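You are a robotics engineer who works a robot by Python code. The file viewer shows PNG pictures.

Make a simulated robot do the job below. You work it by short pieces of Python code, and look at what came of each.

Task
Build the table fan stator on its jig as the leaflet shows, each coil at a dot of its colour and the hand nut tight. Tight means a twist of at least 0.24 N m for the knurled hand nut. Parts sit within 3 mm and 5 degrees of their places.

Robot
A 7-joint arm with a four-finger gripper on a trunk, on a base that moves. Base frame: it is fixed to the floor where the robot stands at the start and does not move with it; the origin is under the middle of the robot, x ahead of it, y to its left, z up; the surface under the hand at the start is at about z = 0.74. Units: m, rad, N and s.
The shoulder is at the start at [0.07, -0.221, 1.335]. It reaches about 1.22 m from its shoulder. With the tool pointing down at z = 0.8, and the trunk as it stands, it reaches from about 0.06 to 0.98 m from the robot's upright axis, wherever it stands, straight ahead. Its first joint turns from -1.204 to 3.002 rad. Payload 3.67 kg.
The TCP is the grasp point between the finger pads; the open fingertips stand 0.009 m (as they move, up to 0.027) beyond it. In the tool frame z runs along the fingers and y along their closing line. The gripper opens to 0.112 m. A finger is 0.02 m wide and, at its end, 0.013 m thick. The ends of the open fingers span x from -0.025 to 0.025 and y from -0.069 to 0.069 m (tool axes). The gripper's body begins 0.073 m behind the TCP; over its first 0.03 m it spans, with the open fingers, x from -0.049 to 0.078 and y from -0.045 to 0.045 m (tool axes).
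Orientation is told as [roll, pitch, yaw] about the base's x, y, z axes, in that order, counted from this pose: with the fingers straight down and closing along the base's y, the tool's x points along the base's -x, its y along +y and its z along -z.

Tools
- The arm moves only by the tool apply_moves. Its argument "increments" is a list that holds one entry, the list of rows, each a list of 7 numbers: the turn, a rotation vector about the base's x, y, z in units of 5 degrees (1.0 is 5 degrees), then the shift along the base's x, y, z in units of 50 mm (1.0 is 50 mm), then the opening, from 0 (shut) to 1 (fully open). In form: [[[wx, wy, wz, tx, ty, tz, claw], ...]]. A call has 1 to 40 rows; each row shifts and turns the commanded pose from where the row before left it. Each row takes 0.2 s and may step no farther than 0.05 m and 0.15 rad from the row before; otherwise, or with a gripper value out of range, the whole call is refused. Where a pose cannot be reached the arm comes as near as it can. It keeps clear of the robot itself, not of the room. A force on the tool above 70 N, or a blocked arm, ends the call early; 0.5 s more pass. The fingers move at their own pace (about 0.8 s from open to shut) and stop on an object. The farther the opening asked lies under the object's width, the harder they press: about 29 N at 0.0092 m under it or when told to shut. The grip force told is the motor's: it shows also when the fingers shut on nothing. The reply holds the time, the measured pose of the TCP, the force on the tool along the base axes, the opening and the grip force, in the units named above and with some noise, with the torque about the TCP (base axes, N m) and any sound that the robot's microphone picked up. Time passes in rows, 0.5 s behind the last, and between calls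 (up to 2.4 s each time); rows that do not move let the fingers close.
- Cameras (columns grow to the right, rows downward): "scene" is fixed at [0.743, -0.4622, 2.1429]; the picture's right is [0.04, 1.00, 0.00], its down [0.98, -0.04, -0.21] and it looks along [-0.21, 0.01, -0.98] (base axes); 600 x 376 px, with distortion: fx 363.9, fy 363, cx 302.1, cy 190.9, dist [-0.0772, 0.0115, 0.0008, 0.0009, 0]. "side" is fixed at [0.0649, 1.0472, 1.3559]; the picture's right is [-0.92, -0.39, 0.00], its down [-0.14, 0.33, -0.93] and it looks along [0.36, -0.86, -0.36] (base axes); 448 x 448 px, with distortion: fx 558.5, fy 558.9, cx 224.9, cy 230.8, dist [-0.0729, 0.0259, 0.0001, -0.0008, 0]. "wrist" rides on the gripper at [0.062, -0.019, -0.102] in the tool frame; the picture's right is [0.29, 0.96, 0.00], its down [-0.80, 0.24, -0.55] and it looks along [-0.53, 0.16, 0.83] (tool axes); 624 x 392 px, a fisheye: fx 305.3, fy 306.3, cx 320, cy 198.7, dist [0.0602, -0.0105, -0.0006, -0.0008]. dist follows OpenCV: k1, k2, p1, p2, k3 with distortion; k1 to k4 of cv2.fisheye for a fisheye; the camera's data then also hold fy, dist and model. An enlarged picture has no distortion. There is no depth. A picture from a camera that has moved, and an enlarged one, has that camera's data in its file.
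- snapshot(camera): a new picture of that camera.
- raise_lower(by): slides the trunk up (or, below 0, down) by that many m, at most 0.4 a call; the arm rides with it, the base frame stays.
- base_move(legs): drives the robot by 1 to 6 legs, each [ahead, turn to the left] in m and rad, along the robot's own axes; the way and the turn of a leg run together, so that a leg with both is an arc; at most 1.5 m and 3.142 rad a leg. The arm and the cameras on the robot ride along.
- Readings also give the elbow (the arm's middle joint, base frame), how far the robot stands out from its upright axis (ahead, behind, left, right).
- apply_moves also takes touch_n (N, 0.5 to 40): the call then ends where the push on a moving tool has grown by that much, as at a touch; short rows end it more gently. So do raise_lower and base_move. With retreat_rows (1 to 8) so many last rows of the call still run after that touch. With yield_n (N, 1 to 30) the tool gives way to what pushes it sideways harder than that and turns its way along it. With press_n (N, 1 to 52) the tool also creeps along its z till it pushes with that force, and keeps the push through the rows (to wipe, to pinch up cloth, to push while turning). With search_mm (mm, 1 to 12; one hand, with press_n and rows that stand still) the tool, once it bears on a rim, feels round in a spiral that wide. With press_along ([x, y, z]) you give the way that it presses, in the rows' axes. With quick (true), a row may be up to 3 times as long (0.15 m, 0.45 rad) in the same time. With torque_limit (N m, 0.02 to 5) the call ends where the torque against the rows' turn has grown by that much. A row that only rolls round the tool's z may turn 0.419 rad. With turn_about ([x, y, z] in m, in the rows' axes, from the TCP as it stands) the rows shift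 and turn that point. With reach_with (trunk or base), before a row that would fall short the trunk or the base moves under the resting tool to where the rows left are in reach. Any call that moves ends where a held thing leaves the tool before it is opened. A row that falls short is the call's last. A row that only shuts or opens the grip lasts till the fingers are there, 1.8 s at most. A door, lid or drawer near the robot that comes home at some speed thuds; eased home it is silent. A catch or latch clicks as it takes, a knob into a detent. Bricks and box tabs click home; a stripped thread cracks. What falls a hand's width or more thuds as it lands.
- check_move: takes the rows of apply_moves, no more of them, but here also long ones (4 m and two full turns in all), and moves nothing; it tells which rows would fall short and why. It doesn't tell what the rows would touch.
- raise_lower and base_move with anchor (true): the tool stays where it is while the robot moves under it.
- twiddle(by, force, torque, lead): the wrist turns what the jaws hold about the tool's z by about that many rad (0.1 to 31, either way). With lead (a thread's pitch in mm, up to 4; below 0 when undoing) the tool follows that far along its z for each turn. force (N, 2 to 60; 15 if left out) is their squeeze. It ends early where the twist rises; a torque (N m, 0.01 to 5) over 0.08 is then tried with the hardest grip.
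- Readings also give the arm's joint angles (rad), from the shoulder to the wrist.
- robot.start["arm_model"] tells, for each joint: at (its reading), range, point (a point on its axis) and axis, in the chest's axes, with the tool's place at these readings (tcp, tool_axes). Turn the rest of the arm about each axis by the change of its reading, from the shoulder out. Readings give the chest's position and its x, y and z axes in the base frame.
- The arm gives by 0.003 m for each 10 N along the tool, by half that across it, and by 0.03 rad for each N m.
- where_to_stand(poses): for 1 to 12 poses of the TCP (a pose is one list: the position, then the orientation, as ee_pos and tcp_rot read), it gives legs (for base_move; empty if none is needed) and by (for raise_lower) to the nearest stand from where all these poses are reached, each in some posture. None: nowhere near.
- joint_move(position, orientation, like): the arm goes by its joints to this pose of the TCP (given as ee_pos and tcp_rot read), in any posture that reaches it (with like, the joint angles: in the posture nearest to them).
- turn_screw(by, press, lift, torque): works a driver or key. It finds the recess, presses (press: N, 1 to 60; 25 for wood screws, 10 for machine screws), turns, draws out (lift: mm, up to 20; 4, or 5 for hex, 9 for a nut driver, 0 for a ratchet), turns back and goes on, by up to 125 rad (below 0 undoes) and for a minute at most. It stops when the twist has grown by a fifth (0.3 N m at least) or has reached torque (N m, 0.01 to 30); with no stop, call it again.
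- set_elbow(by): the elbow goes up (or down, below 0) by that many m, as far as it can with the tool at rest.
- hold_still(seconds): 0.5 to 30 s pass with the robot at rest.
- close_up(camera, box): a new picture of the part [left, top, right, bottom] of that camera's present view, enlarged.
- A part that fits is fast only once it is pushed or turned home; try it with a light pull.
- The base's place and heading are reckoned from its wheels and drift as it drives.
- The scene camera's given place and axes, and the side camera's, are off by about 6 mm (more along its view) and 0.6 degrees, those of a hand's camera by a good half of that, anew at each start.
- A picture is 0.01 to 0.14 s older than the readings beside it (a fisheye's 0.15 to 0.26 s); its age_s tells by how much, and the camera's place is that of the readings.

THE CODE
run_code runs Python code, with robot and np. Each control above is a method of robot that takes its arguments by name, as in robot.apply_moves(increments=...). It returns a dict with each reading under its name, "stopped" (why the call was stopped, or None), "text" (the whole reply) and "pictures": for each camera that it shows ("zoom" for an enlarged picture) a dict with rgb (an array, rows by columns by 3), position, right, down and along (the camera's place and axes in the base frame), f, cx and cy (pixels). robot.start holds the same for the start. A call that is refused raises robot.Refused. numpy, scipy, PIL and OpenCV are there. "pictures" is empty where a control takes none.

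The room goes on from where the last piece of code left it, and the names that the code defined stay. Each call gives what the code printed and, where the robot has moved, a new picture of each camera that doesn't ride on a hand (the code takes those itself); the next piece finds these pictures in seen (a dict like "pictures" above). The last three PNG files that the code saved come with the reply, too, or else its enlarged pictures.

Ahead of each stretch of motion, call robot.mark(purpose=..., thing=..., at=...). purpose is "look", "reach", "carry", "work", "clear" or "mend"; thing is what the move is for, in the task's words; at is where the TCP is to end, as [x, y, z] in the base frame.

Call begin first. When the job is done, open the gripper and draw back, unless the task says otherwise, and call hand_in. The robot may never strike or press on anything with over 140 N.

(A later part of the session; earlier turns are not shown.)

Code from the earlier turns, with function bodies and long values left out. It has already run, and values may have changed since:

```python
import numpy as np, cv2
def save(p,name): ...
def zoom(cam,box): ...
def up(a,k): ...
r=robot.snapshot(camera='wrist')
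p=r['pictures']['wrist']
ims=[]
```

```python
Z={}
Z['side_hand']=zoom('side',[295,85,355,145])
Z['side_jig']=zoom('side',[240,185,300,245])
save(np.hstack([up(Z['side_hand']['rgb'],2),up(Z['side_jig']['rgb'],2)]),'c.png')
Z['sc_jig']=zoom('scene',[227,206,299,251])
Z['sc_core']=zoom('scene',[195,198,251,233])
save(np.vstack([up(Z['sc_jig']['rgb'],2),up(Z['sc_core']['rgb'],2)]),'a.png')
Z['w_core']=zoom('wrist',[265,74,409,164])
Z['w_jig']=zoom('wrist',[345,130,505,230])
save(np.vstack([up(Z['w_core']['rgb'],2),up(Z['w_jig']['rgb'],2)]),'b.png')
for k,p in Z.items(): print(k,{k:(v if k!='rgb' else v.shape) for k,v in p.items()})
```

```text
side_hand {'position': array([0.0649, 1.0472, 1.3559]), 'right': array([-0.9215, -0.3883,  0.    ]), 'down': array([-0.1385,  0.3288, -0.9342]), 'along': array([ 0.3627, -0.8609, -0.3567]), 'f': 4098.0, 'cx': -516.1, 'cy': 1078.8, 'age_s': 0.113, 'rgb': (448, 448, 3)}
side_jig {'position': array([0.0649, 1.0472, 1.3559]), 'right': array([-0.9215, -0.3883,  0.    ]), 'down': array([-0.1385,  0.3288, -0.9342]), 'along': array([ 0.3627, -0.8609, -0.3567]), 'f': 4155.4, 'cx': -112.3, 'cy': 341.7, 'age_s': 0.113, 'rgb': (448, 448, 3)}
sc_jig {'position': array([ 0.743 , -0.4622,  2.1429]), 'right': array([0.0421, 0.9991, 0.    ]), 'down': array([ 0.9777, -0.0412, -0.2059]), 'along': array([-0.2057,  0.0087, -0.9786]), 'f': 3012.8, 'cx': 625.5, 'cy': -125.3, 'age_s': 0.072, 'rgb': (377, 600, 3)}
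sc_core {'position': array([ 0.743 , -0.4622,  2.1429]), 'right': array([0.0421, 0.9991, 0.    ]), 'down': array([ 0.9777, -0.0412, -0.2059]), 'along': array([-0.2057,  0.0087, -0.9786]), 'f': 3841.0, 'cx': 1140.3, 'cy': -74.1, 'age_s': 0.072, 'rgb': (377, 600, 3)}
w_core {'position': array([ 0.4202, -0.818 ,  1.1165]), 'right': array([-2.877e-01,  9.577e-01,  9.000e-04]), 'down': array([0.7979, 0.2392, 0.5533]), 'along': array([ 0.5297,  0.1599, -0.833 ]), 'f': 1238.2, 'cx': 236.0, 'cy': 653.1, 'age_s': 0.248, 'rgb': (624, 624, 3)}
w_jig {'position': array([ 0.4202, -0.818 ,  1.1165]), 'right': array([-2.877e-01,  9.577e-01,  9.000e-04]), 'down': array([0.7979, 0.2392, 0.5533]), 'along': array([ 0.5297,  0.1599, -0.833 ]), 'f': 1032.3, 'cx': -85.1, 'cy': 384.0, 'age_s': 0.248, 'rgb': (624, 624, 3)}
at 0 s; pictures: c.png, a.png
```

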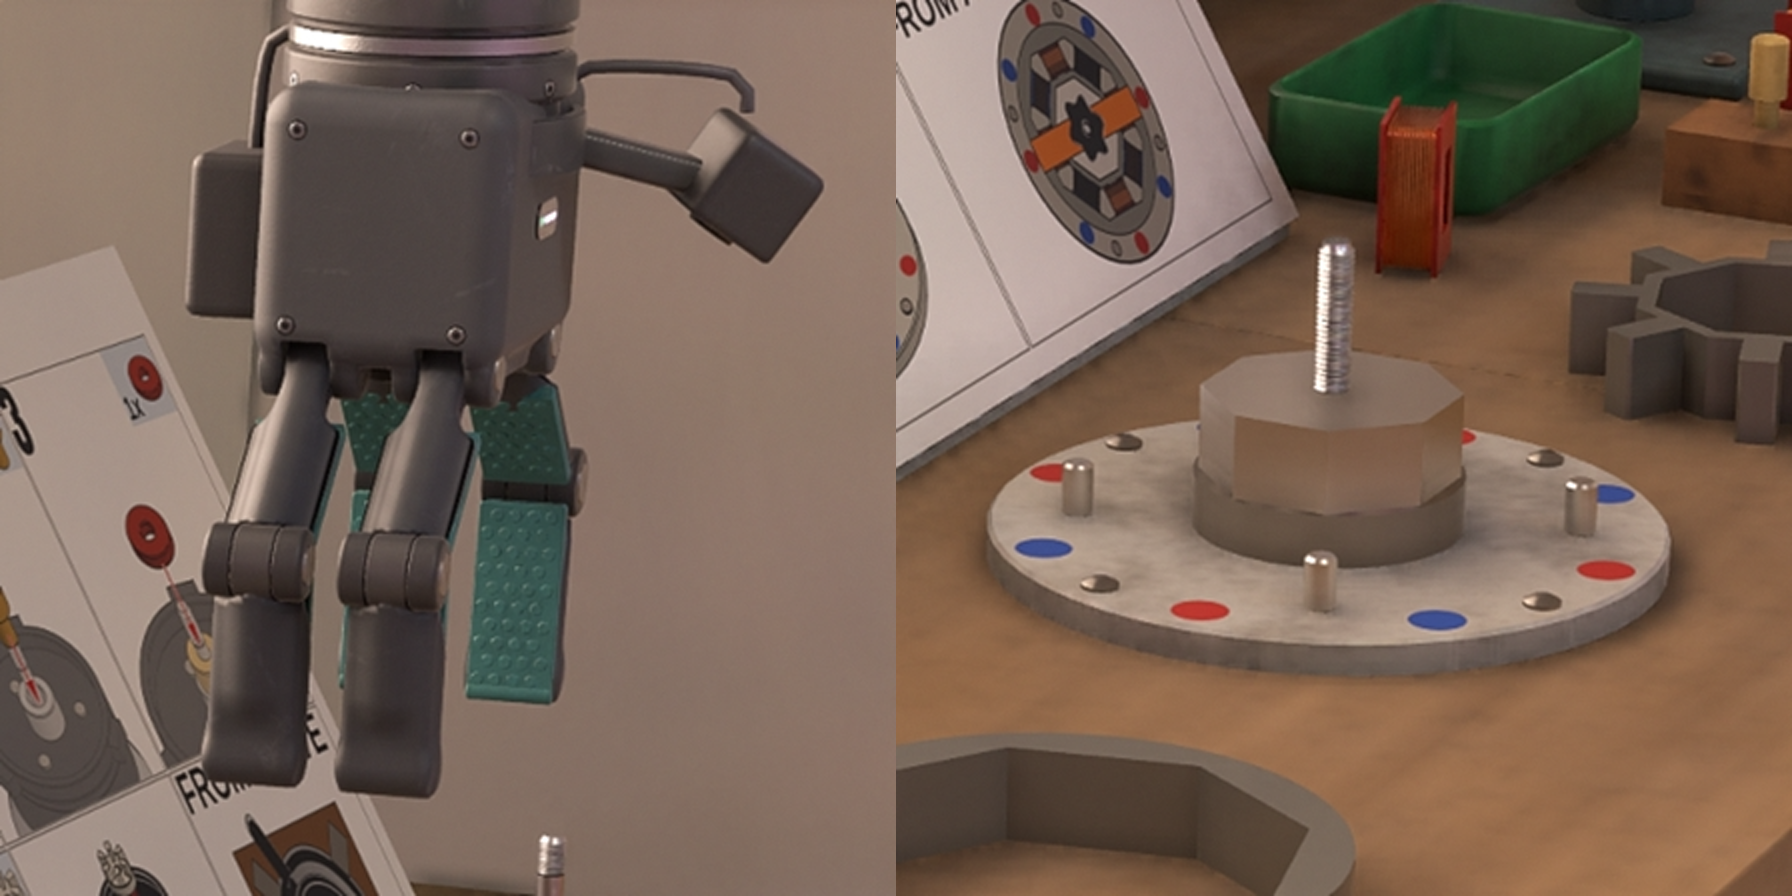

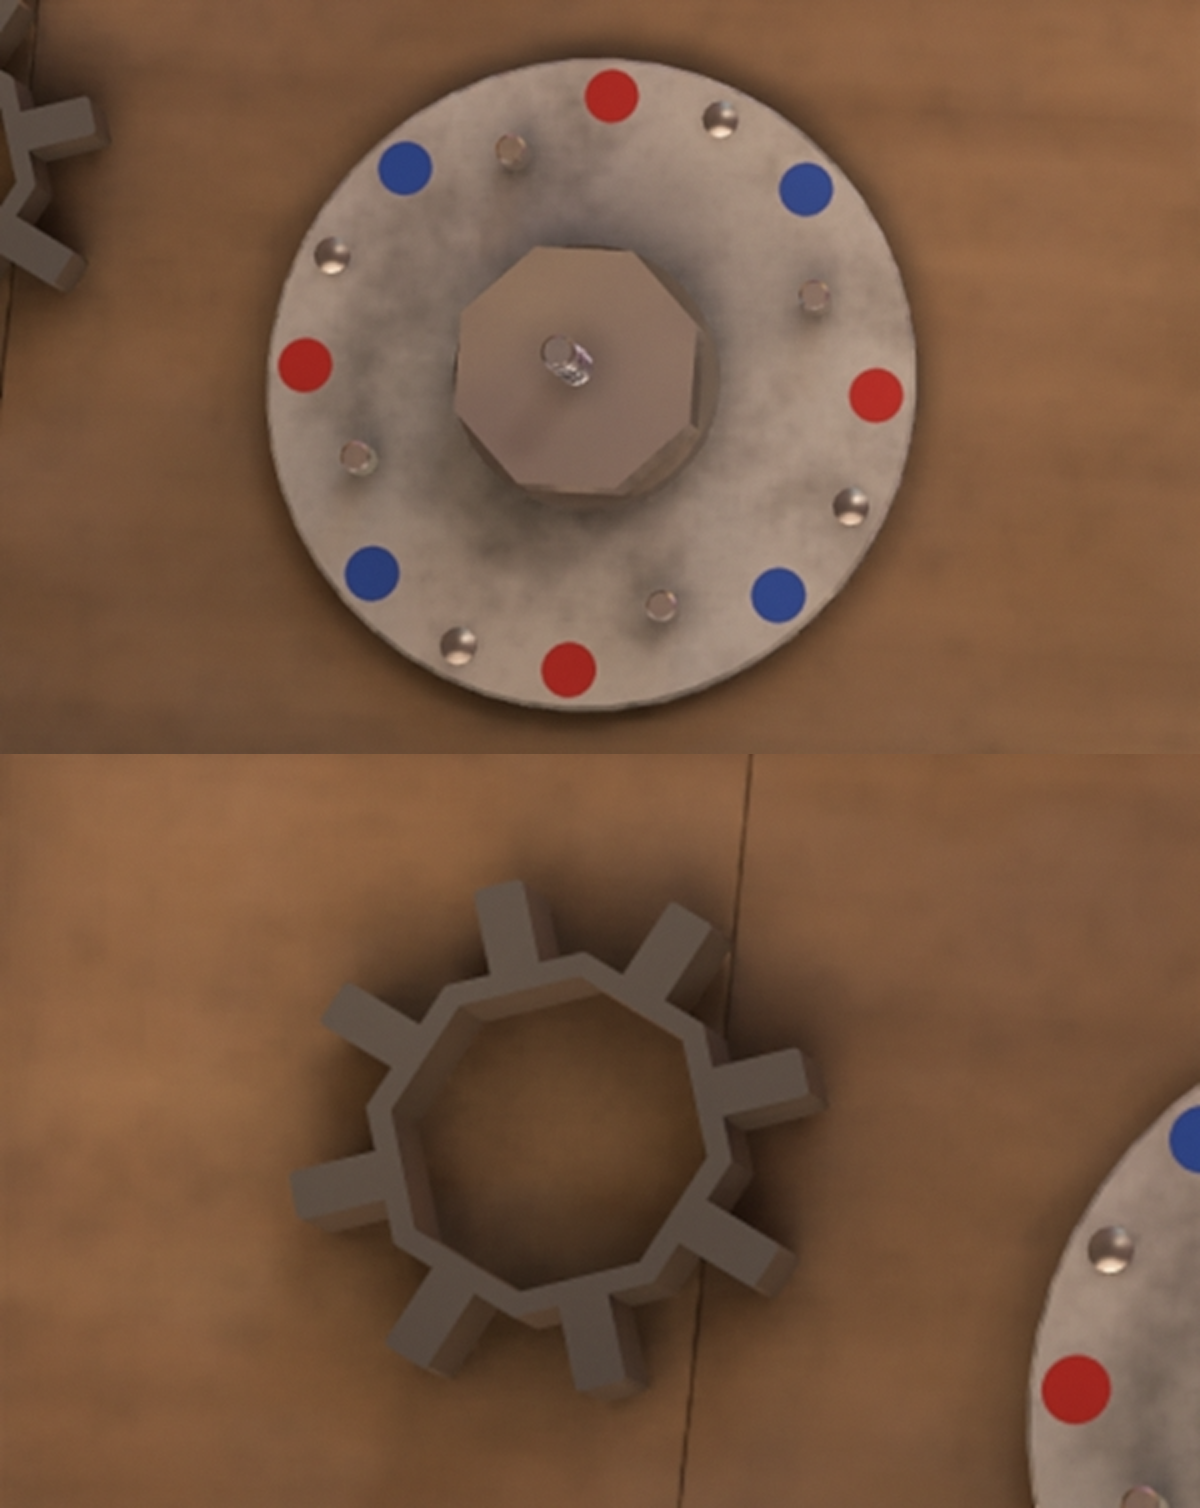

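```python
from scipy.spatial.transform import Rotation as Rot
from scipy.optimize import least_squares
from scipy import ndimage as ndi
np.set_printoptions(precision=4,suppress=True,linewidth=160)
def camR(p):
    M=np.array([p['right'],p['down'],p['along']]).T
    U,_,Vt=np.linalg.svd(M); return U@Vt
def ray(p,u,v):
    d=camR(p)@np.array([(u-p['cx'])/p['f'],(v-p['cy'])/p.get('fy',p['f']),1.]); return np.array(p['position']),d/np.linalg.norm(d)
def onz(p,u,v,z):
    o,d=ray(p,u,v); return o+d*(z-o[2])/d[2]
def proj(p,X):
    c=(np.atleast_2d(X)-p['position'])@camR(p)
    if p.get('model')=='fisheye':
        r=np.hypot(c[:,0],c[:,1]); th=np.arctan2(r,c[:,2]); k=p['dist']
        td=th*(1+k[0]*th**2+k[1]*th**4+k[2]*th**6+k[3]*th**8)
        return np.c_[p['cx']+p['f']*td*c[:,0]/r,p['cy']+p['fy']*td*c[:,1]/r]
    x=c[:,0]/c[:,2];y=c[:,1]/c[:,2]
    if 'dist' in p:
        k1,k2,p1,p2,k3=p['dist']; r2=x*x+y*y; s=1+k1*r2+k2*r2**2
        x,y=x*s+2*p1*x*y+p2*(r2+2*x*x), y*s+p1*(r2+2*y*y)+2*p2*x*y
    return np.c_[p['cx']+p['f']*x,p['cy']+p.get('fy',p['f'])*y]
def tri(rays):
    A=np.zeros((3,3));b=np.zeros(3)
    for o,d in rays:
        M=np.eye(3)-np.outer(d,d);A+=M;b+=M@o
    X=np.linalg.solve(A,b)
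    return X,[np.linalg.norm(np.cross(X-o,d)) for o,d in rays]
def blobs(p,minA=30):
    a=p['rgb'].astype(float); R,G,B=a[...,0],a[...,1],a[...,2]
    out=[]
    for nm,m in (('r',(R>1.9*G)&(R>1.9*B)&(R>70)&(abs(G-B)<0.12*R)),('b',(B>1.25*R)&(B>50))):
        lab,n=ndi.label(m)
        for i in range(1,n+1):
            ys,xs=np.nonzero(lab==i)
            if len(xs)>=minA: out.append((nm,round(xs.mean(),2),round(ys.mean(),2),len(xs)))
    return out
for k in ('sc_jig','side_jig','w_jig'):
    print(k)
    for b in blobs(Z[k]): print(b,onz(Z[k],b[1],b[2],0.746))
save(np.hstack([Z['w_core']['rgb'],Z['w_jig']['rgb']]),'b.png')
```

```text
sc_jig
('r', np.float64(305.37), np.float64(47.64), 547) [ 0.5257 -0.603   0.746 ]
('r', np.float64(152.1), np.float64(182.08), 567) [ 0.5857 -0.6753  0.746 ]
('r', np.float64(437.56), np.float64(197.3), 556) [ 0.5983 -0.5432  0.746 ]
('r', np.float64(283.94), np.float64(334.49), 579) [ 0.6583 -0.6155  0.746 ]
('b', np.float64(202.11), np.float64(83.67), 556) [ 0.5407 -0.6515  0.746 ]
('b', np.float64(402.57), np.float64(94.36), 540) [ 0.5496 -0.5582  0.746 ]
('b', np.float64(185.5), np.float64(286.32), 561) [ 0.6344 -0.6604  0.746 ]
('b', np.float64(388.78), np.float64(297.21), 567) [ 0.6433 -0.567   0.746 ]
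side_jig
('r', np.float64(68.0), np.float64(7.04), 50) [ 0.7883 -0.9119  0.746 ]
('r', np.float64(443.27), np.float64(11.0), 94) [ 0.606  -0.9807  0.746 ]
('r', np.float64(122.33), np.float64(48.53), 51) [ 0.737  -0.8528  0.746 ]
('r', np.float64(242.77), np.float64(88.3), 210) [ 0.6599 -0.8126  0.746 ]
('r', np.float64(272.03), np.float64(92.97), 417) [ 0.6443 -0.8109  0.746 ]
('r', np.float64(67.33), np.float64(79.9), 52) [ 0.7439 -0.7922  0.746 ]
('r', np.float64(122.36), np.float64(121.04), 45) [ 0.6965 -0.7406  0.746 ]
('r', np.float64(5.61), np.float64(132.34), 61) [ 0.7415 -0.7027  0.746 ]
('r', np.float64(285.1), np.float64(218.26), 31) [ 0.5816 -0.6357  0.746 ]
('r', np.float64(75.89), np.float64(235.97), 108) [ 0.6593 -0.5772  0.746 ]
('r', np.float64(354.52), np.float64(284.81), 202) [ 0.5279 -0.5647  0.746 ]
('r', np.float64(151.51), np.float64(304.9), 208) [ 0.5995 -0.5078  0.746 ]
('b', np.float64(95.48), np.float64(13.17), 46) [ 0.7712 -0.9068  0.746 ]
('b', np.float64(56.04), np.float64(34.76), 49) [ 0.7763 -0.8624  0.746 ]
('b', np.float64(133.79), np.float64(92.85), 47) [ 0.7065 -0.7849  0.746 ]
('b', np.float64(95.02), np.float64(115.83), 53) [ 0.7113 -0.7431  0.746 ]
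('b', np.float64(358.48), np.float64(246.8), 127) [ 0.5404 -0.6119  0.746 ]
('b', np.float64(73.29), np.float64(273.74), 195) [ 0.6433 -0.5311  0.746 ]
('b', np.float64(270.34), np.float64(309.59), 216) [ 0.5516 -0.5218  0.746 ]
w_jig
('r', np.float64(388.44), np.float64(208.65), 773) [ 0.525  -0.5946  0.746 ]
('r', np.float64(150.85), np.float64(291.89), 662) [ 0.5851 -0.6679  0.746 ]
('r', np.float64(206.8), np.float64(462.08), 462) [ 0.6585 -0.6078  0.746 ]
('r', np.float64(87.05), np.float64(572.6), 108) [ 0.7379 -0.634   0.746 ]
('r', np.float64(186.73), np.float64(577.68), 97) [ 0.727  -0.5857  0.746 ]
('r', np.float64(106.5), np.float64(615.36), 44) [ 0.7626 -0.6135  0.746 ]
('r', np.float64(170.46), np.float64(618.72), 97) [ 0.7556 -0.5814  0.746 ]
('b', np.float64(256.03), np.float64(208.97), 785) [ 0.5399 -0.6437  0.746 ]
('b', np.float64(529.95), np.float64(436.58), 41117) [ 0.604  -0.4759  0.746 ]
('b', np.float64(136.11), np.float64(396.09), 529) [ 0.6342 -0.653   0.746 ]
('b', np.float64(319.89), np.float64(461.78), 467) [ 0.6436 -0.5587  0.746 ]
('b', np.float64(320.44), np.float64(513.6), 742) [ 0.6711 -0.5431  0.746 ]
('b', np.float64(367.83), np.float64(568.34), 9219) [ 0.6959 -0.5035  0.746 ]
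('b', np.float64(131.94), np.float64(558.5), 105) [ 0.7229 -0.6167  0.746 ]
('b', np.float64(134.69), np.float64(608.35), 205) [ 0.7539 -0.6018  0.746 ]
('b', np.float64(78.61), np.float64(613.57), 100) [ 0.7655 -0.6275  0.746 ]
('b', np.float64(221.7), np.float64(618.93), 100) [ 0.7482 -0.5564  0.746 ]
at 0 s; pictures: b.png
```

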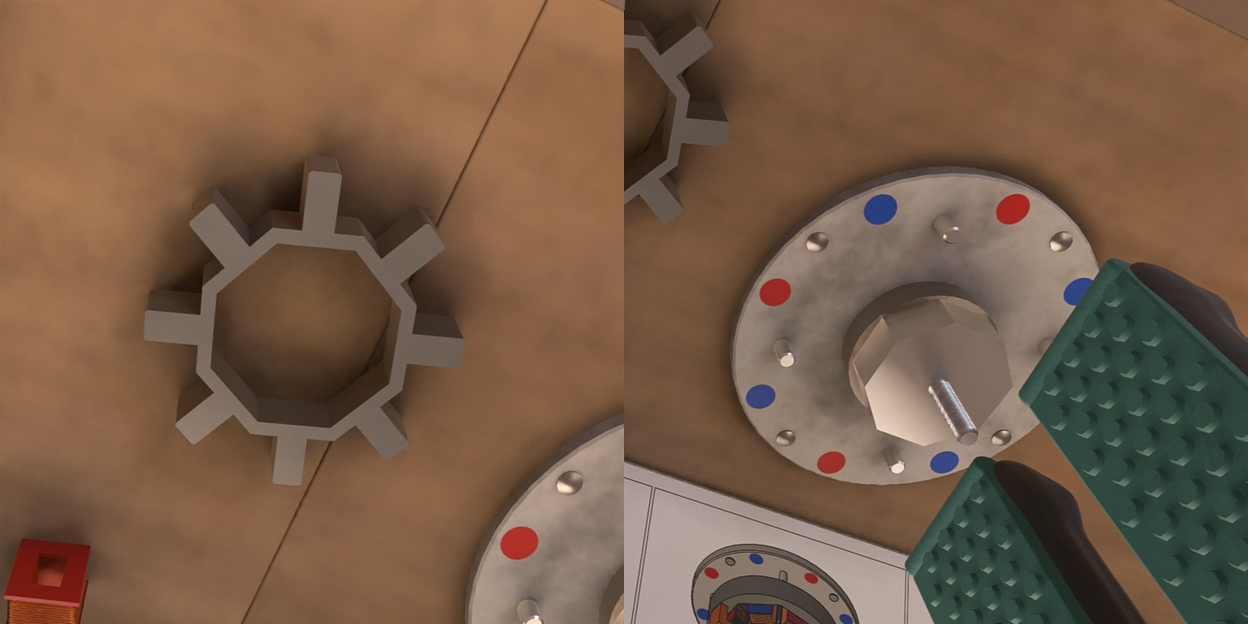

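```python
SC=robot.start['pictures']['scene']; SD=robot.start['pictures']['side']
def zoom_at(cam,X,w):
    p={'scene':SC,'side':SD}[cam]; u,v=proj(p,X)[0]
    h=w*376/600 if cam=='scene' else w
    return zoom(cam,[u-w/2,v-h/2,u+w/2,v+h/2])
for k,b in dict(s1=[50,175,150,238],s2=[110,175,210,238],s3=[110,225,210,288],s4=[290,190,390,253],s5=[370,190,470,253],s6=[440,200,540,263]).items(): Z[k]=zoom('scene',b)
def P(k,u,v,z): return onz(Z[k],(u-0.5)/2,((v%754)-0.5)/2,z)
zt=0.773
C0=dict(B1=P('s2',102,1122,zt),B2=P('s2',617,1060,zt),R2=P('s2',743,1372,zt),R1=P('s3',1140,1730,zt),B3=P('s4',806,665,zt),R3=P('s6',657,1858,zt),B4=P('s6',830,1860,zt),R4=P('s6',543,2122,zt))
for k,v in C0.items(): print(k,v)
print('ring',P('s4',389,362,0.758),P('s4',205,362,0.758),P('s4',574,362,0.758),'nut',P('s4',798,376,0.76),P('s4',798,318,0.76))
print('bar hole',P('s2',360,1336,0.76),'end',P('s2',511,1225,0.76))
ims=[]
for k in ['R1','R2','R3','R4','B1','B2','B3','B4']:
    Z['sc'+k]=zoom_at('scene',C0[k],40); ims.append(Z['sc'+k]['rgb'][:376,112:488])
save(np.vstack([np.hstack(ims[:4]),np.hstack(ims[4:])]),'a.png')
Z['sdB4']=zoom('side',[62,336,112,386]); Z['w_bar']=zoom('wrist',[30,0,200,130])
save(np.hstack([cv2.resize(Z['sdB4']['rgb'],(896,896),interpolation=cv2.INTER_CUBIC),cv2.resize(Z['w_bar']['rgb'],(896,896),interpolation=cv2.INTER_CUBIC)]),'b.png')
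```

```text
B1 [ 0.4839 -1.1688  0.773 ]
B2 [ 0.4701 -0.9992  0.773 ]
R2 [ 0.5759 -0.9539  0.773 ]
R1 [ 0.6439 -0.8238  0.773 ]
B3 [ 0.6735 -0.2521  0.773 ]
R3 [0.6382 0.2867 0.773 ]
B4 [0.6413 0.3445 0.773 ]
R4 [0.7233 0.2357 0.773 ]
ring [ 0.5706 -0.377   0.758 ] [ 0.5682 -0.4362  0.758 ] [ 0.5732 -0.3174  0.758 ] nut [ 0.5809 -0.246   0.76  ] [ 0.5622 -0.2446  0.76  ]
bar hole [ 0.557  -1.0856  0.76  ] end [ 0.522  -1.0373  0.76  ]
at 0 s; pictures: a.png, b.png
```

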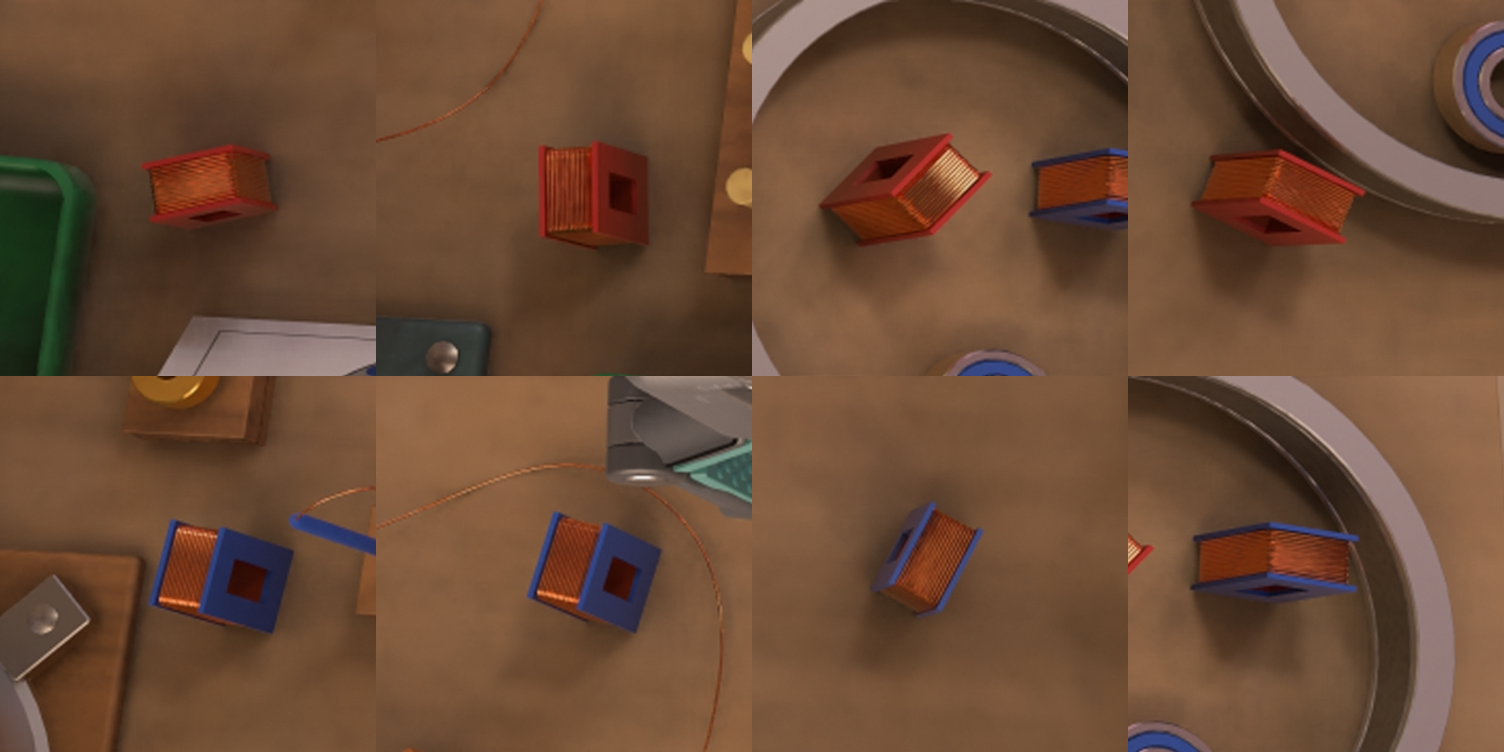

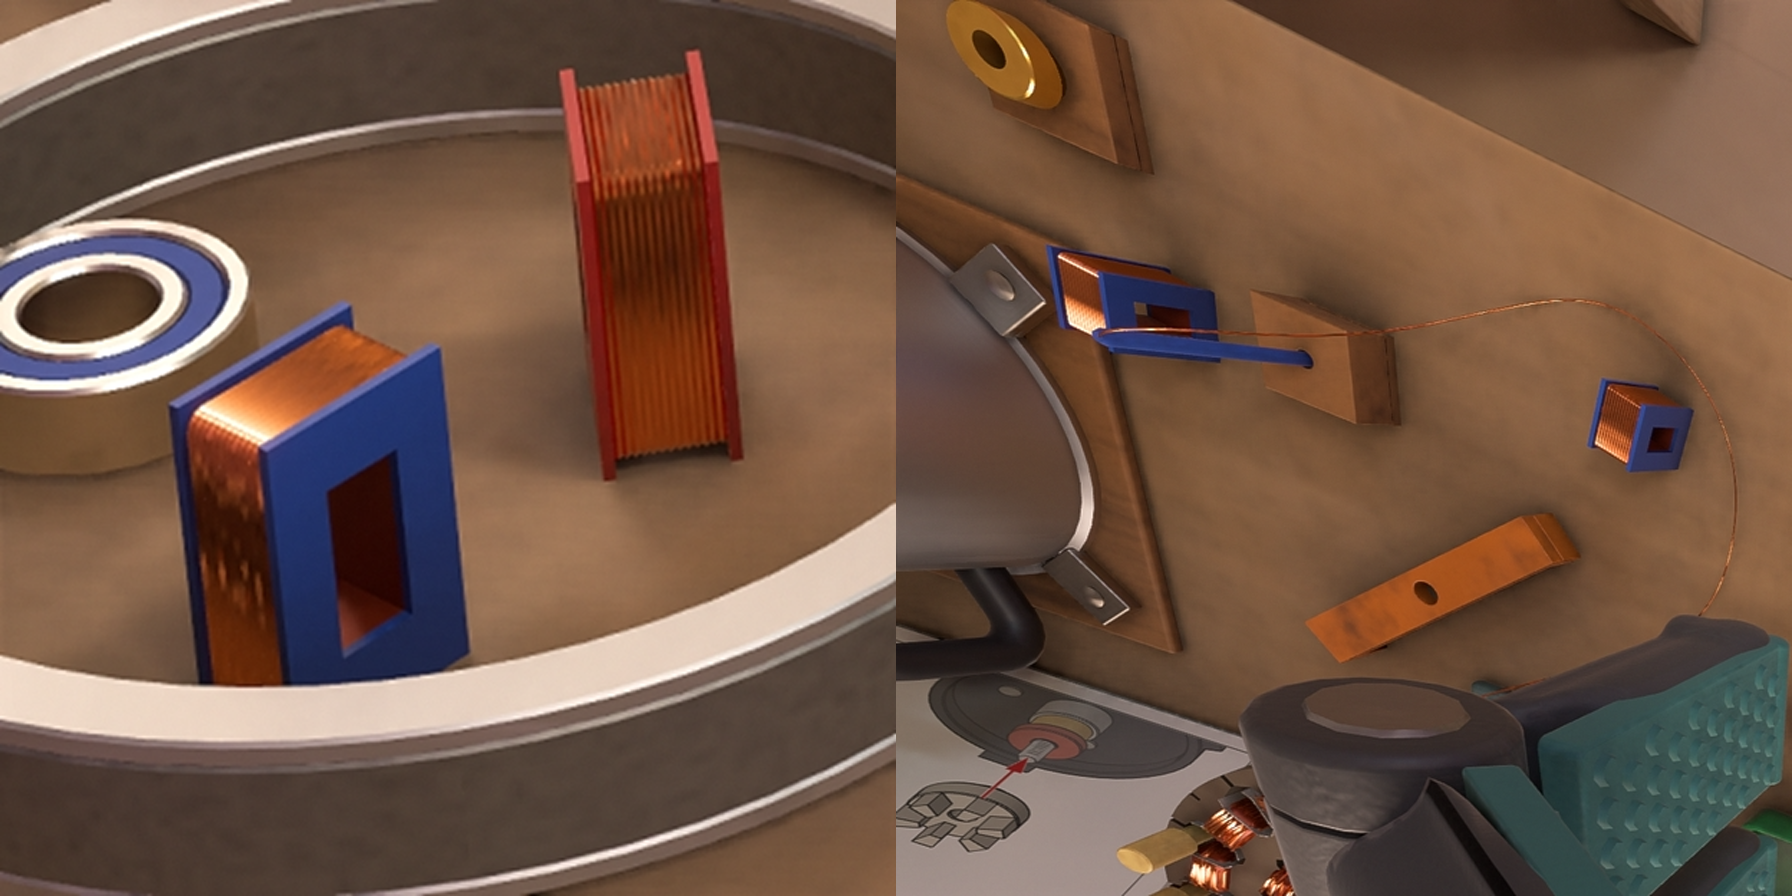

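```python
def Rz(a): c,s=np.cos(a),np.sin(a); return np.array([[c,-s,0],[s,c,0],[0,0,1.]])
def boxpl(lo,hi,R=np.eye(3)):
    n=np.vstack([np.eye(3),-np.eye(3)]); d=np.r_[hi,-np.array(lo)]; return n@R.T,d
def boxed(lo,hi,R=np.eye(3)):
    E=[]
    for ax in range(3):
        o=[i for i in range(3) if i!=ax]
        for a in (lo,hi):
            for b in (lo,hi):
                p=np.zeros(3);q=np.zeros(3);p[ax]=lo[ax];q[ax]=hi[ax];p[o[0]]=q[o[0]]=a[o[0]];p[o[1]]=q[o[1]]=b[o[1]]
                E.append((R@p,R@q))
    return E
def coil_model(T,W,H,ft,w,h,ins=0.001):
    E=[];C=[]
    for s in (-1,1):
        x0,x1=sorted([s*T/2,s*(T/2-ft)]); lo=[x0,-W/2,-H/2];hi=[x1,W/2,H/2]
        E+=[e for e in boxed(lo,hi)[4:]];C.append(boxpl(lo,hi))
        q=[np.array([s*T/2,a*w/2,b*h/2]) for a,b in((-1,-1),(1,-1),(1,1),(-1,1))]
        E+=[(q[i],q[(i+1)%4]) for i in range(4)]
    C.append(boxpl([-T/2+ft,-W/2+ins,-H/2+ins],[T/2-ft,W/2-ins,H/2-ins]))
    return E,C
t8=np.tan(np.pi/8)
def core_model(ri,ro,rt,tw,h):   # origin: centre of the top face
    E=[];C=[]
    for k in range(8):
        R=Rz(k*np.pi/4); f=lambda x,y,z:R@np.array([x,y,z])
        for z in (0,-h):
            E+=[(f(ri,-ri*t8,z),f(ri,ri*t8,z)),(f(rt,-tw/2+.001,z),f(rt,tw/2-.001,z))]
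            for s in(-1,1): E+=[(f(ro,s*tw/2,z),f(ro,s*ro*t8,z)),(f(ro,s*tw/2,z),f(rt-.001,s*tw/2,z))]
        for s in(-1,1): E.append((f(rt,s*tw/2,0),f(rt,s*tw/2,-h)))
        C+=[boxpl([ri,-ro*t8,-h],[ro,ro*t8,0],R),boxpl([ro-.001,-tw/2,-h],[rt,tw/2,0],R)]
    return E,C
def hidden(Pts,o,C,eps=3e-5):
    D=o-Pts; hid=np.zeros(len(Pts),bool)
    for n,d in C:
        a=(d-eps)[None]-Pts@n.T; b=D@n.T
        with np.errstate(divide='ignore',invalid='ignore'):
            t=a/b
        t1=np.where(b>1e-12,t,np.inf).min(1); t0=np.where(b<-1e-12,t,-np.inf).max(1)
        par=((abs(b)<=1e-12)&(a<0)).any(1)
        hid|=(np.maximum(t0,0)<np.minimum(t1,1))&~par
    return hid
def samples(E,step):
    idx=[];ts=[]
    for i,(a,b) in enumerate(E):
        n=max(1,int(np.linalg.norm(b-a)/step))
        idx+=[i]*n; ts+=list(0.08+0.84*(np.arange(n)+.5)/n)
    return np.array(idx),np.array(ts)
def pts_of(E,idx,ts):
    A=np.array(E); return A[idx,0]+(A[idx,1]-A[idx,0])*ts[:,None], A[idx,1]-A[idx,0]
def prep(p):
    if '_lin' not in p: p['_lin']=cv2.GaussianBlur(p['rgb'].astype(np.float32),(0,0),0.7)
    return p['_lin']
def search(p,uv,nrm,rad,thr):
    im=prep(p); s=np.arange(-rad-1,rad+1.01,0.5); tan=np.c_[-nrm[:,1],nrm[:,0]]
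    prof=0
    for k in(-2,-1,0,1,2):
        q=uv[:,None]+nrm[:,None]*s[None,:,None]+tan[:,None]*k
        prof=prof+cv2.remap(im,q[...,0].astype(np.float32),q[...,1].astype(np.float32),cv2.INTER_LINEAR,borderMode=cv2.BORDER_REPLICATE)/5
    g=np.linalg.norm(prof[:,2:]-prof[:,:-2],axis=2); ss=s[1:-1]
    pk=np.zeros_like(g,bool); pk[:,1:-1]=(g[:,1:-1]>=g[:,2:])&(g[:,1:-1]>g[:,:-2])&(g[:,1:-1]>thr)
    sc=np.where(pk,np.sqrt(g)*np.exp(-0.5*(ss/(0.6*rad))**2),0); j=sc.argmax(1); ok=sc.max(1)>0
    j=np.clip(j,1,len(ss)-2); ar=np.arange(len(j)); a,b,c=g[ar,j-1],g[ar,j],g[ar,j+1]
    off=0.5*np.clip(0.5*(a-c)/np.minimum(a-2*b+c,-1e-6),-1,1)
    return ss[j]+off,ok,b
def fit(build,x0,sig,pics,rads=(8,5,3,2),step=0.001,thr=3,occ=None,masks=None,verbose=True):
    # build(x)->(E,C,R,t); sig: prior sigmas; occ: per picture list of convex occluders in world frame
    x0=np.array(x0,float);x=x0.copy();sig=np.array(sig,float)
    E,C,R,t=build(x); idx,ts=samples(E,step)
    for rad in rads:
        E,C,R,t=build(x); L,T=pts_of(E,idx,ts); Wp=L@R.T+t; Wt=T@R.T; Wt/=np.linalg.norm(Wt,axis=1)[:,None]
        obs=[]
        for ip,p in enumerate(pics):
            vis=~hidden(L,R.T@(p['position']-t),C)
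            if occ and occ[ip]: vis&=~hidden(Wp,np.array(p['position']),occ[ip])
            uv=proj(p,Wp); tv=proj(p,Wp+1e-4*Wt)-uv; tv/=np.linalg.norm(tv,axis=1)[:,None]+1e-12; nrm=np.c_[tv[:,1],-tv[:,0]]
            Hh,Ww=p['rgb'].shape[:2]; vis&=(uv[:,0]>3)&(uv[:,1]>3)&(uv[:,0]<Ww-4)&(uv[:,1]<Hh-4)
            I=np.nonzero(vis)[0]
            if masks and masks[ip] is not None and len(I): I=I[masks[ip][uv[I,1].round().astype(int),uv[I,0].round().astype(int)]]
            if len(I)==0: obs.append((p,I,np.zeros((0,2)),np.zeros((0,2)),0)); continue
            d,ok,g=search(p,uv[I],nrm[I],rad,thr); n0=len(I); I=I[ok]
            obs.append((p,I,uv[I]+nrm[I]*d[ok,None],nrm[I],n0))
        def res(y):
            E,C,R,t=build(x0+y*sig); L,_=pts_of(E,idx,ts); Wp=L@R.T+t
            return np.concatenate([((proj(p,Wp[I])-q)*n).sum(1) for p,I,q,n,_ in obs if len(I)])
        c=max(0.5,rad/4)
        def rr(y):
            r=res(y); return np.r_[np.sign(r)*c*np.sqrt(np.log1p((r/c)**2)),y]
        s=least_squares(rr,(x-x0)/sig,diff_step=None,max_nfev=25,x_scale=1.0); x=x0+s.x*sig
    r=res(s.x); cov=np.linalg.inv(s.jac.T@s.jac); sd=np.sqrt(np.diag(cov))*sig
    fit.last=dict(obs=obs,r=r,sd=sd,idx=idx,ts=ts,inl=(abs(r)<1).sum()/max(1,sum(o[4] for o in obs)))
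    if verbose: print('n',[ (len(o[1]),o[4]) for o in obs],'med|r| %.2f inl %.2f'%(np.median(abs(r)),fit.last['inl']))
    return x
def overlay(p,ms,k=2,occ=None,crop=None,col=(0,255,0),step=0.0006):
    im=up(p['rgb'],k).copy(); al=[]
    for E,C,R,t in ms:
        idx,ts=samples(E,step); L,_=pts_of(E,idx,ts); vis=~hidden(L,R.T@(p['position']-t),C); Wp=L@R.T+t
        if occ: vis&=~hidden(Wp,np.array(p['position']),occ)
        uv=(proj(p,Wp[vis])+.5)*k-.5; al.append((proj(p,Wp)+.5)*k)
        for u,v in uv:
            if 0<=u<im.shape[1]-1 and 0<=v<im.shape[0]-1: im[int(round(v)),int(round(u))]=col
    if crop:
        al=np.vstack(al); c=((al.min(0)+al.max(0))/2).astype(int); im=np.pad(im,((crop,crop),(crop,crop),(0,0)))
        c=np.clip(c,0,[im.shape[1]-2*crop,im.shape[0]-2*crop]); im=im[c[1]+crop//2:c[1]+crop//2+crop,c[0]+crop//2:c[0]+crop//2+crop]
    return im
D=np.radians
CD=[0.014,0.0235,0.034,0.0013,0.009,0.019]
A0=dict(R1=10,R2=86,R3=42,R4=-27,B1=72,B2=70,B3=58,B4=-10)
CO={};ims=[]
for k in A0:
    b=lambda x:(*coil_model(*x[3:]),Rz(x[2]),np.array([x[0],x[1],0.74+x[5]/2]))
    x=fit(b,[*C0[k][:2],D(A0[k]),*CD],[.005,.005,.2,3e-4,3e-4,3e-4,1e-4,3e-4,3e-4],[Z['sc'+k]],rads=(6,4,3,2,2))
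    print(k,x[:2],np.degrees(x[2]).round(1),x[3:]*1e3); CO[k]=x[:3]; ims.append(overlay(Z['sc'+k],[b(x)],crop=380))
save(np.vstack([np.hstack(ims[:4]),np.hstack(ims[4:])]),'a.png')
bc=lambda x:(*core_model(*x[3:]),Rz(x[2]),np.array([x[0],x[1],0.74+x[7]]))
c=P('sc_core',549,1135,0.758); ims=[]
for k,dy in (('sc_core',0),('w_core',0.0075)):
    x=fit(bc,[c[0],c[1]+dy,D(13),.0267,.031,.0463,.008,.018],[.005,.005,.1,.001,.001,.001,.001,.002],[Z[k]],rads=(8,5,3,2,2),thr=2)
    print(k,x[:2],np.degrees(x[2]),x[3:]*1e3); ims.append(overlay(Z[k],[bc(x)],crop=720))
save(np.hstack(ims),'b.png')
```

```text
n [(329, 344)] med|r| 0.34 inl 0.83
R1 [ 0.6434 -0.8224] 10.1 [14.0865 23.3806 34.1973  1.2533  9.2377 19.031 ]
n [(311, 348)] med|r| 0.37 inl 0.66
R2 [ 0.5756 -0.954 ] 92.4 [13.7722 23.9703 33.8597  1.2928  9.4346 19.    ]
n [(262, 342)] med|r| 0.36 inl 0.61
R3 [0.6371 0.2886] 42.5 [14.1917 24.3313 34.0741  1.3342  8.8537 19.008 ]
n [(215, 342)] med|r| 0.43 inl 0.45
R4 [0.7233 0.2338] -24.0 [14.1485 23.4595 34.0811  1.1608  9.0407 18.9749]
n [(282, 363)] med|r| 0.37 inl 0.63
B1 [ 0.4839 -1.1683] 71.1 [14.1091 23.4778 34.0478  1.2575  9.2988 18.9282]
n [(222, 362)] med|r| 0.46 inl 0.46
B2 [ 0.4699 -0.9986] 68.9 [13.9716 23.6027 34.0536  1.2885  9.053  19.0505]
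n [(186, 348)] med|r| 0.26 inl 0.42
B3 [ 0.6728 -0.2516] 58.3 [13.7794 23.5387 34.0511  1.285   8.9636 19.0135]
n [(286, 341)] med|r| 0.57 inl 0.58
B4 [0.6405 0.3429] -8.7 [14.2218 23.6312 33.9316  1.2719  8.8262 18.9499]
n [(1005, 1038)] med|r| 0.10 inl 0.88
sc_core [ 0.5366 -0.768 ] 11.69335035081938 [26.9662 31.2039 47.2254  9.1354 19.928 ]
n [(966, 1010)] med|r| 0.06 inl 0.89
w_core [ 0.5343 -0.7623] 11.459028684475463 [27.0973 31.3243 46.7899  9.1616 19.9973]
at 0 s; pictures: a.png, b.png
```

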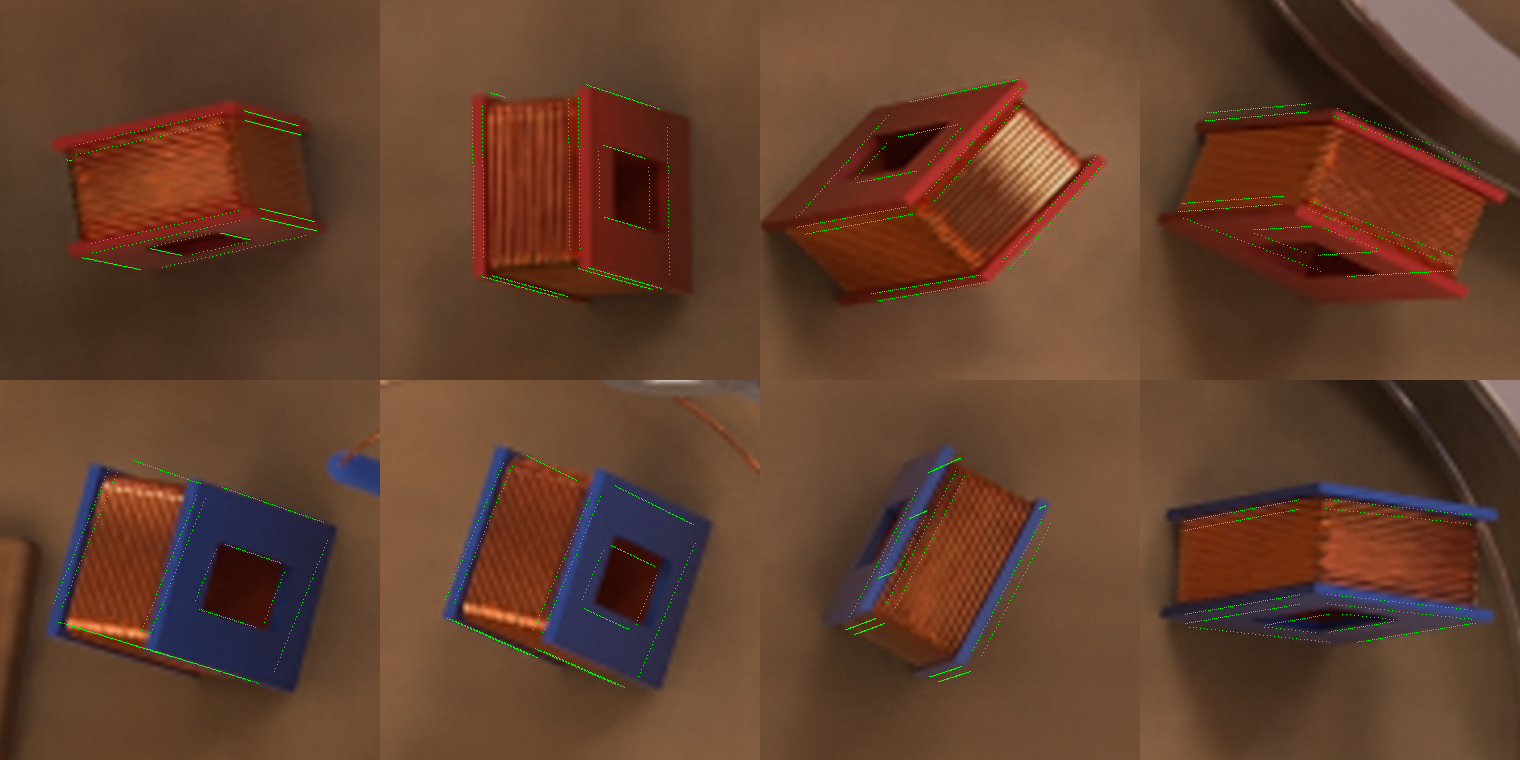

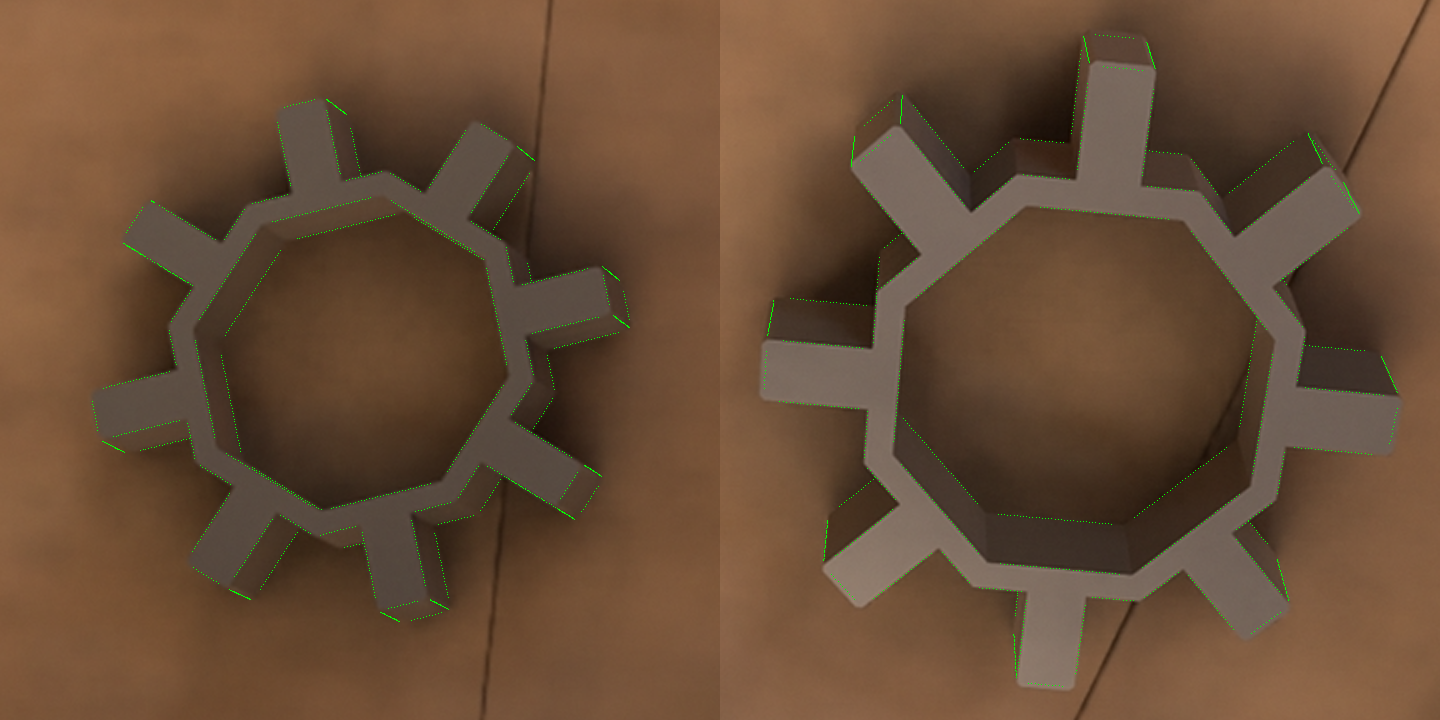

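```python
p=Z['sdB4']
def f(x):
    T,W,H,w,h=x[:5]; r=[]
    L=np.array([[-T/2,W/2,H/2],[-T/2,-W/2,H/2],[-T/2,-W/2,-H/2],[-T/2,w/2,h/2],[-T/2,-w/2,h/2],[-T/2,-w/2,-h/2],[-T/2,w/2,-h/2],[T/2,W/2,H/2],[T/2,-W/2,H/2]])
    uv=np.array([(268,451),(441,348),(469,652),(329,488),(397,450),(412,611),(343,657),(169,403),(343,302)])/2-.25
    r.append((proj(p,L@Rz(x[7]).T+[x[5],x[6],.74+H/2])-uv).ravel())
    L=np.array([[T/2,-W/2,H/2],[T/2,W/2,H/2],[T/2,W/2,-H/2],[-T/2,-W/2,H/2],[-T/2,W/2,H/2],[-T/2,W/2,-H/2]])
    uv=np.array([(560,71),(574,181),(604,480),(699,51),(718,161),(742,459)])/2-.25
    r.append((proj(p,L@Rz(x[10]).T+[x[8],x[9],.74+H/2])-uv).ravel())
    return np.concatenate(r)
s=least_squares(f,[.014,.025,.037,.01,.021,*CO['B4'],*CO['R3']],x_scale=1e-3); print(s.x*1e3,abs(s.fun).max())
x=s.x
b=lambda x:(*coil_model(*x[3:]),Rz(x[2]),np.array([x[0],x[1],0.74+x[5]/2]))
x=fit(b,[*x[5:8],x[0],x[1],x[2],.0014,x[3],x[4]],[.005,.005,.2,1e-3,1e-3,1e-3,3e-4,1e-3,1e-3],[p],rads=(3,2,2)); print(x*1e3, np.degrees(x[2]))
CD=list(x[3:]); ims=[]
for k in A0:
    c=onz(Z['sc'+k],*proj(Z['sc'+k],C0[k])[0],0.74+CD[2])
    x=fit(b,[*c[:2],CO[k][2],*CD],[.005,.005,.2,3e-4,3e-4,3e-4,1e-4,3e-4,3e-4],[Z['sc'+k]],rads=(10,8,6,4,3,2,2))
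    print(k,x[:2],np.degrees(x[2]).round(1),x[3:]*1e3); CO[k]=x[:3]; ims.append(overlay(Z['sc'+k],[b(x)],crop=380))
save(np.vstack([np.hstack(ims[:4]),np.hstack(ims[4:])]),'a.png')
```

```text
[  14.9393   22.9663   37.6559    9.2054   20.2687  648.1056  352.6512 -217.3158  645.2481  297.7882  681.7888] 1.4496541426167369
n [(306, 353)] med|r| 0.12 inl 0.85
[ 648.0768  352.9516 -214.6722   15.067    23.2124   37.7905    1.4555    9.3583   20.3694] -12.299810448532796
n [(327, 360)] med|r| 0.25 inl 0.81
R1 [ 0.6436 -0.8219] 10.1 [13.9767 23.1858 37.5892  1.2538  9.3986 20.3313]
n [(362, 364)] med|r| 0.25 inl 0.87
R2 [ 0.5766 -0.9518] 92.3 [15.262  23.6661 38.1677  1.4727  9.47   20.5328]
n [(354, 358)] med|r| 0.15 inl 0.99
R3 [0.6376 0.285 ] 40.0 [15.253  23.6414 38.0753  1.4213  9.4951 20.4765]
n [(221, 358)] med|r| 0.41 inl 0.45
R4 [0.7232 0.2308] -23.9 [14.3745 23.1777 37.7475  1.4425  9.3619 20.4077]
n [(302, 380)] med|r| 0.32 inl 0.63
B1 [ 0.4844 -1.167 ] 71.3 [14.8259 23.3927 37.7815  1.4633  9.2971 20.2799]
n [(368, 368)] med|r| 0.20 inl 0.99
B2 [ 0.4701 -0.9968] 74.4 [15.1604 23.692  38.2247  1.4659  9.3807 20.4719]
n [(205, 365)] med|r| 0.53 inl 0.38
B3 [ 0.6738 -0.2543] 55.3 [14.5454 23.1389 37.8493  1.4623  9.3427 20.3442]
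n [(223, 358)] med|r| 0.52 inl 0.42
B4 [0.6403 0.3399] -6.9 [16.1774 23.1801 37.7986  1.2791  9.3699 20.4117]
at 0 s; pictures: a.png
```

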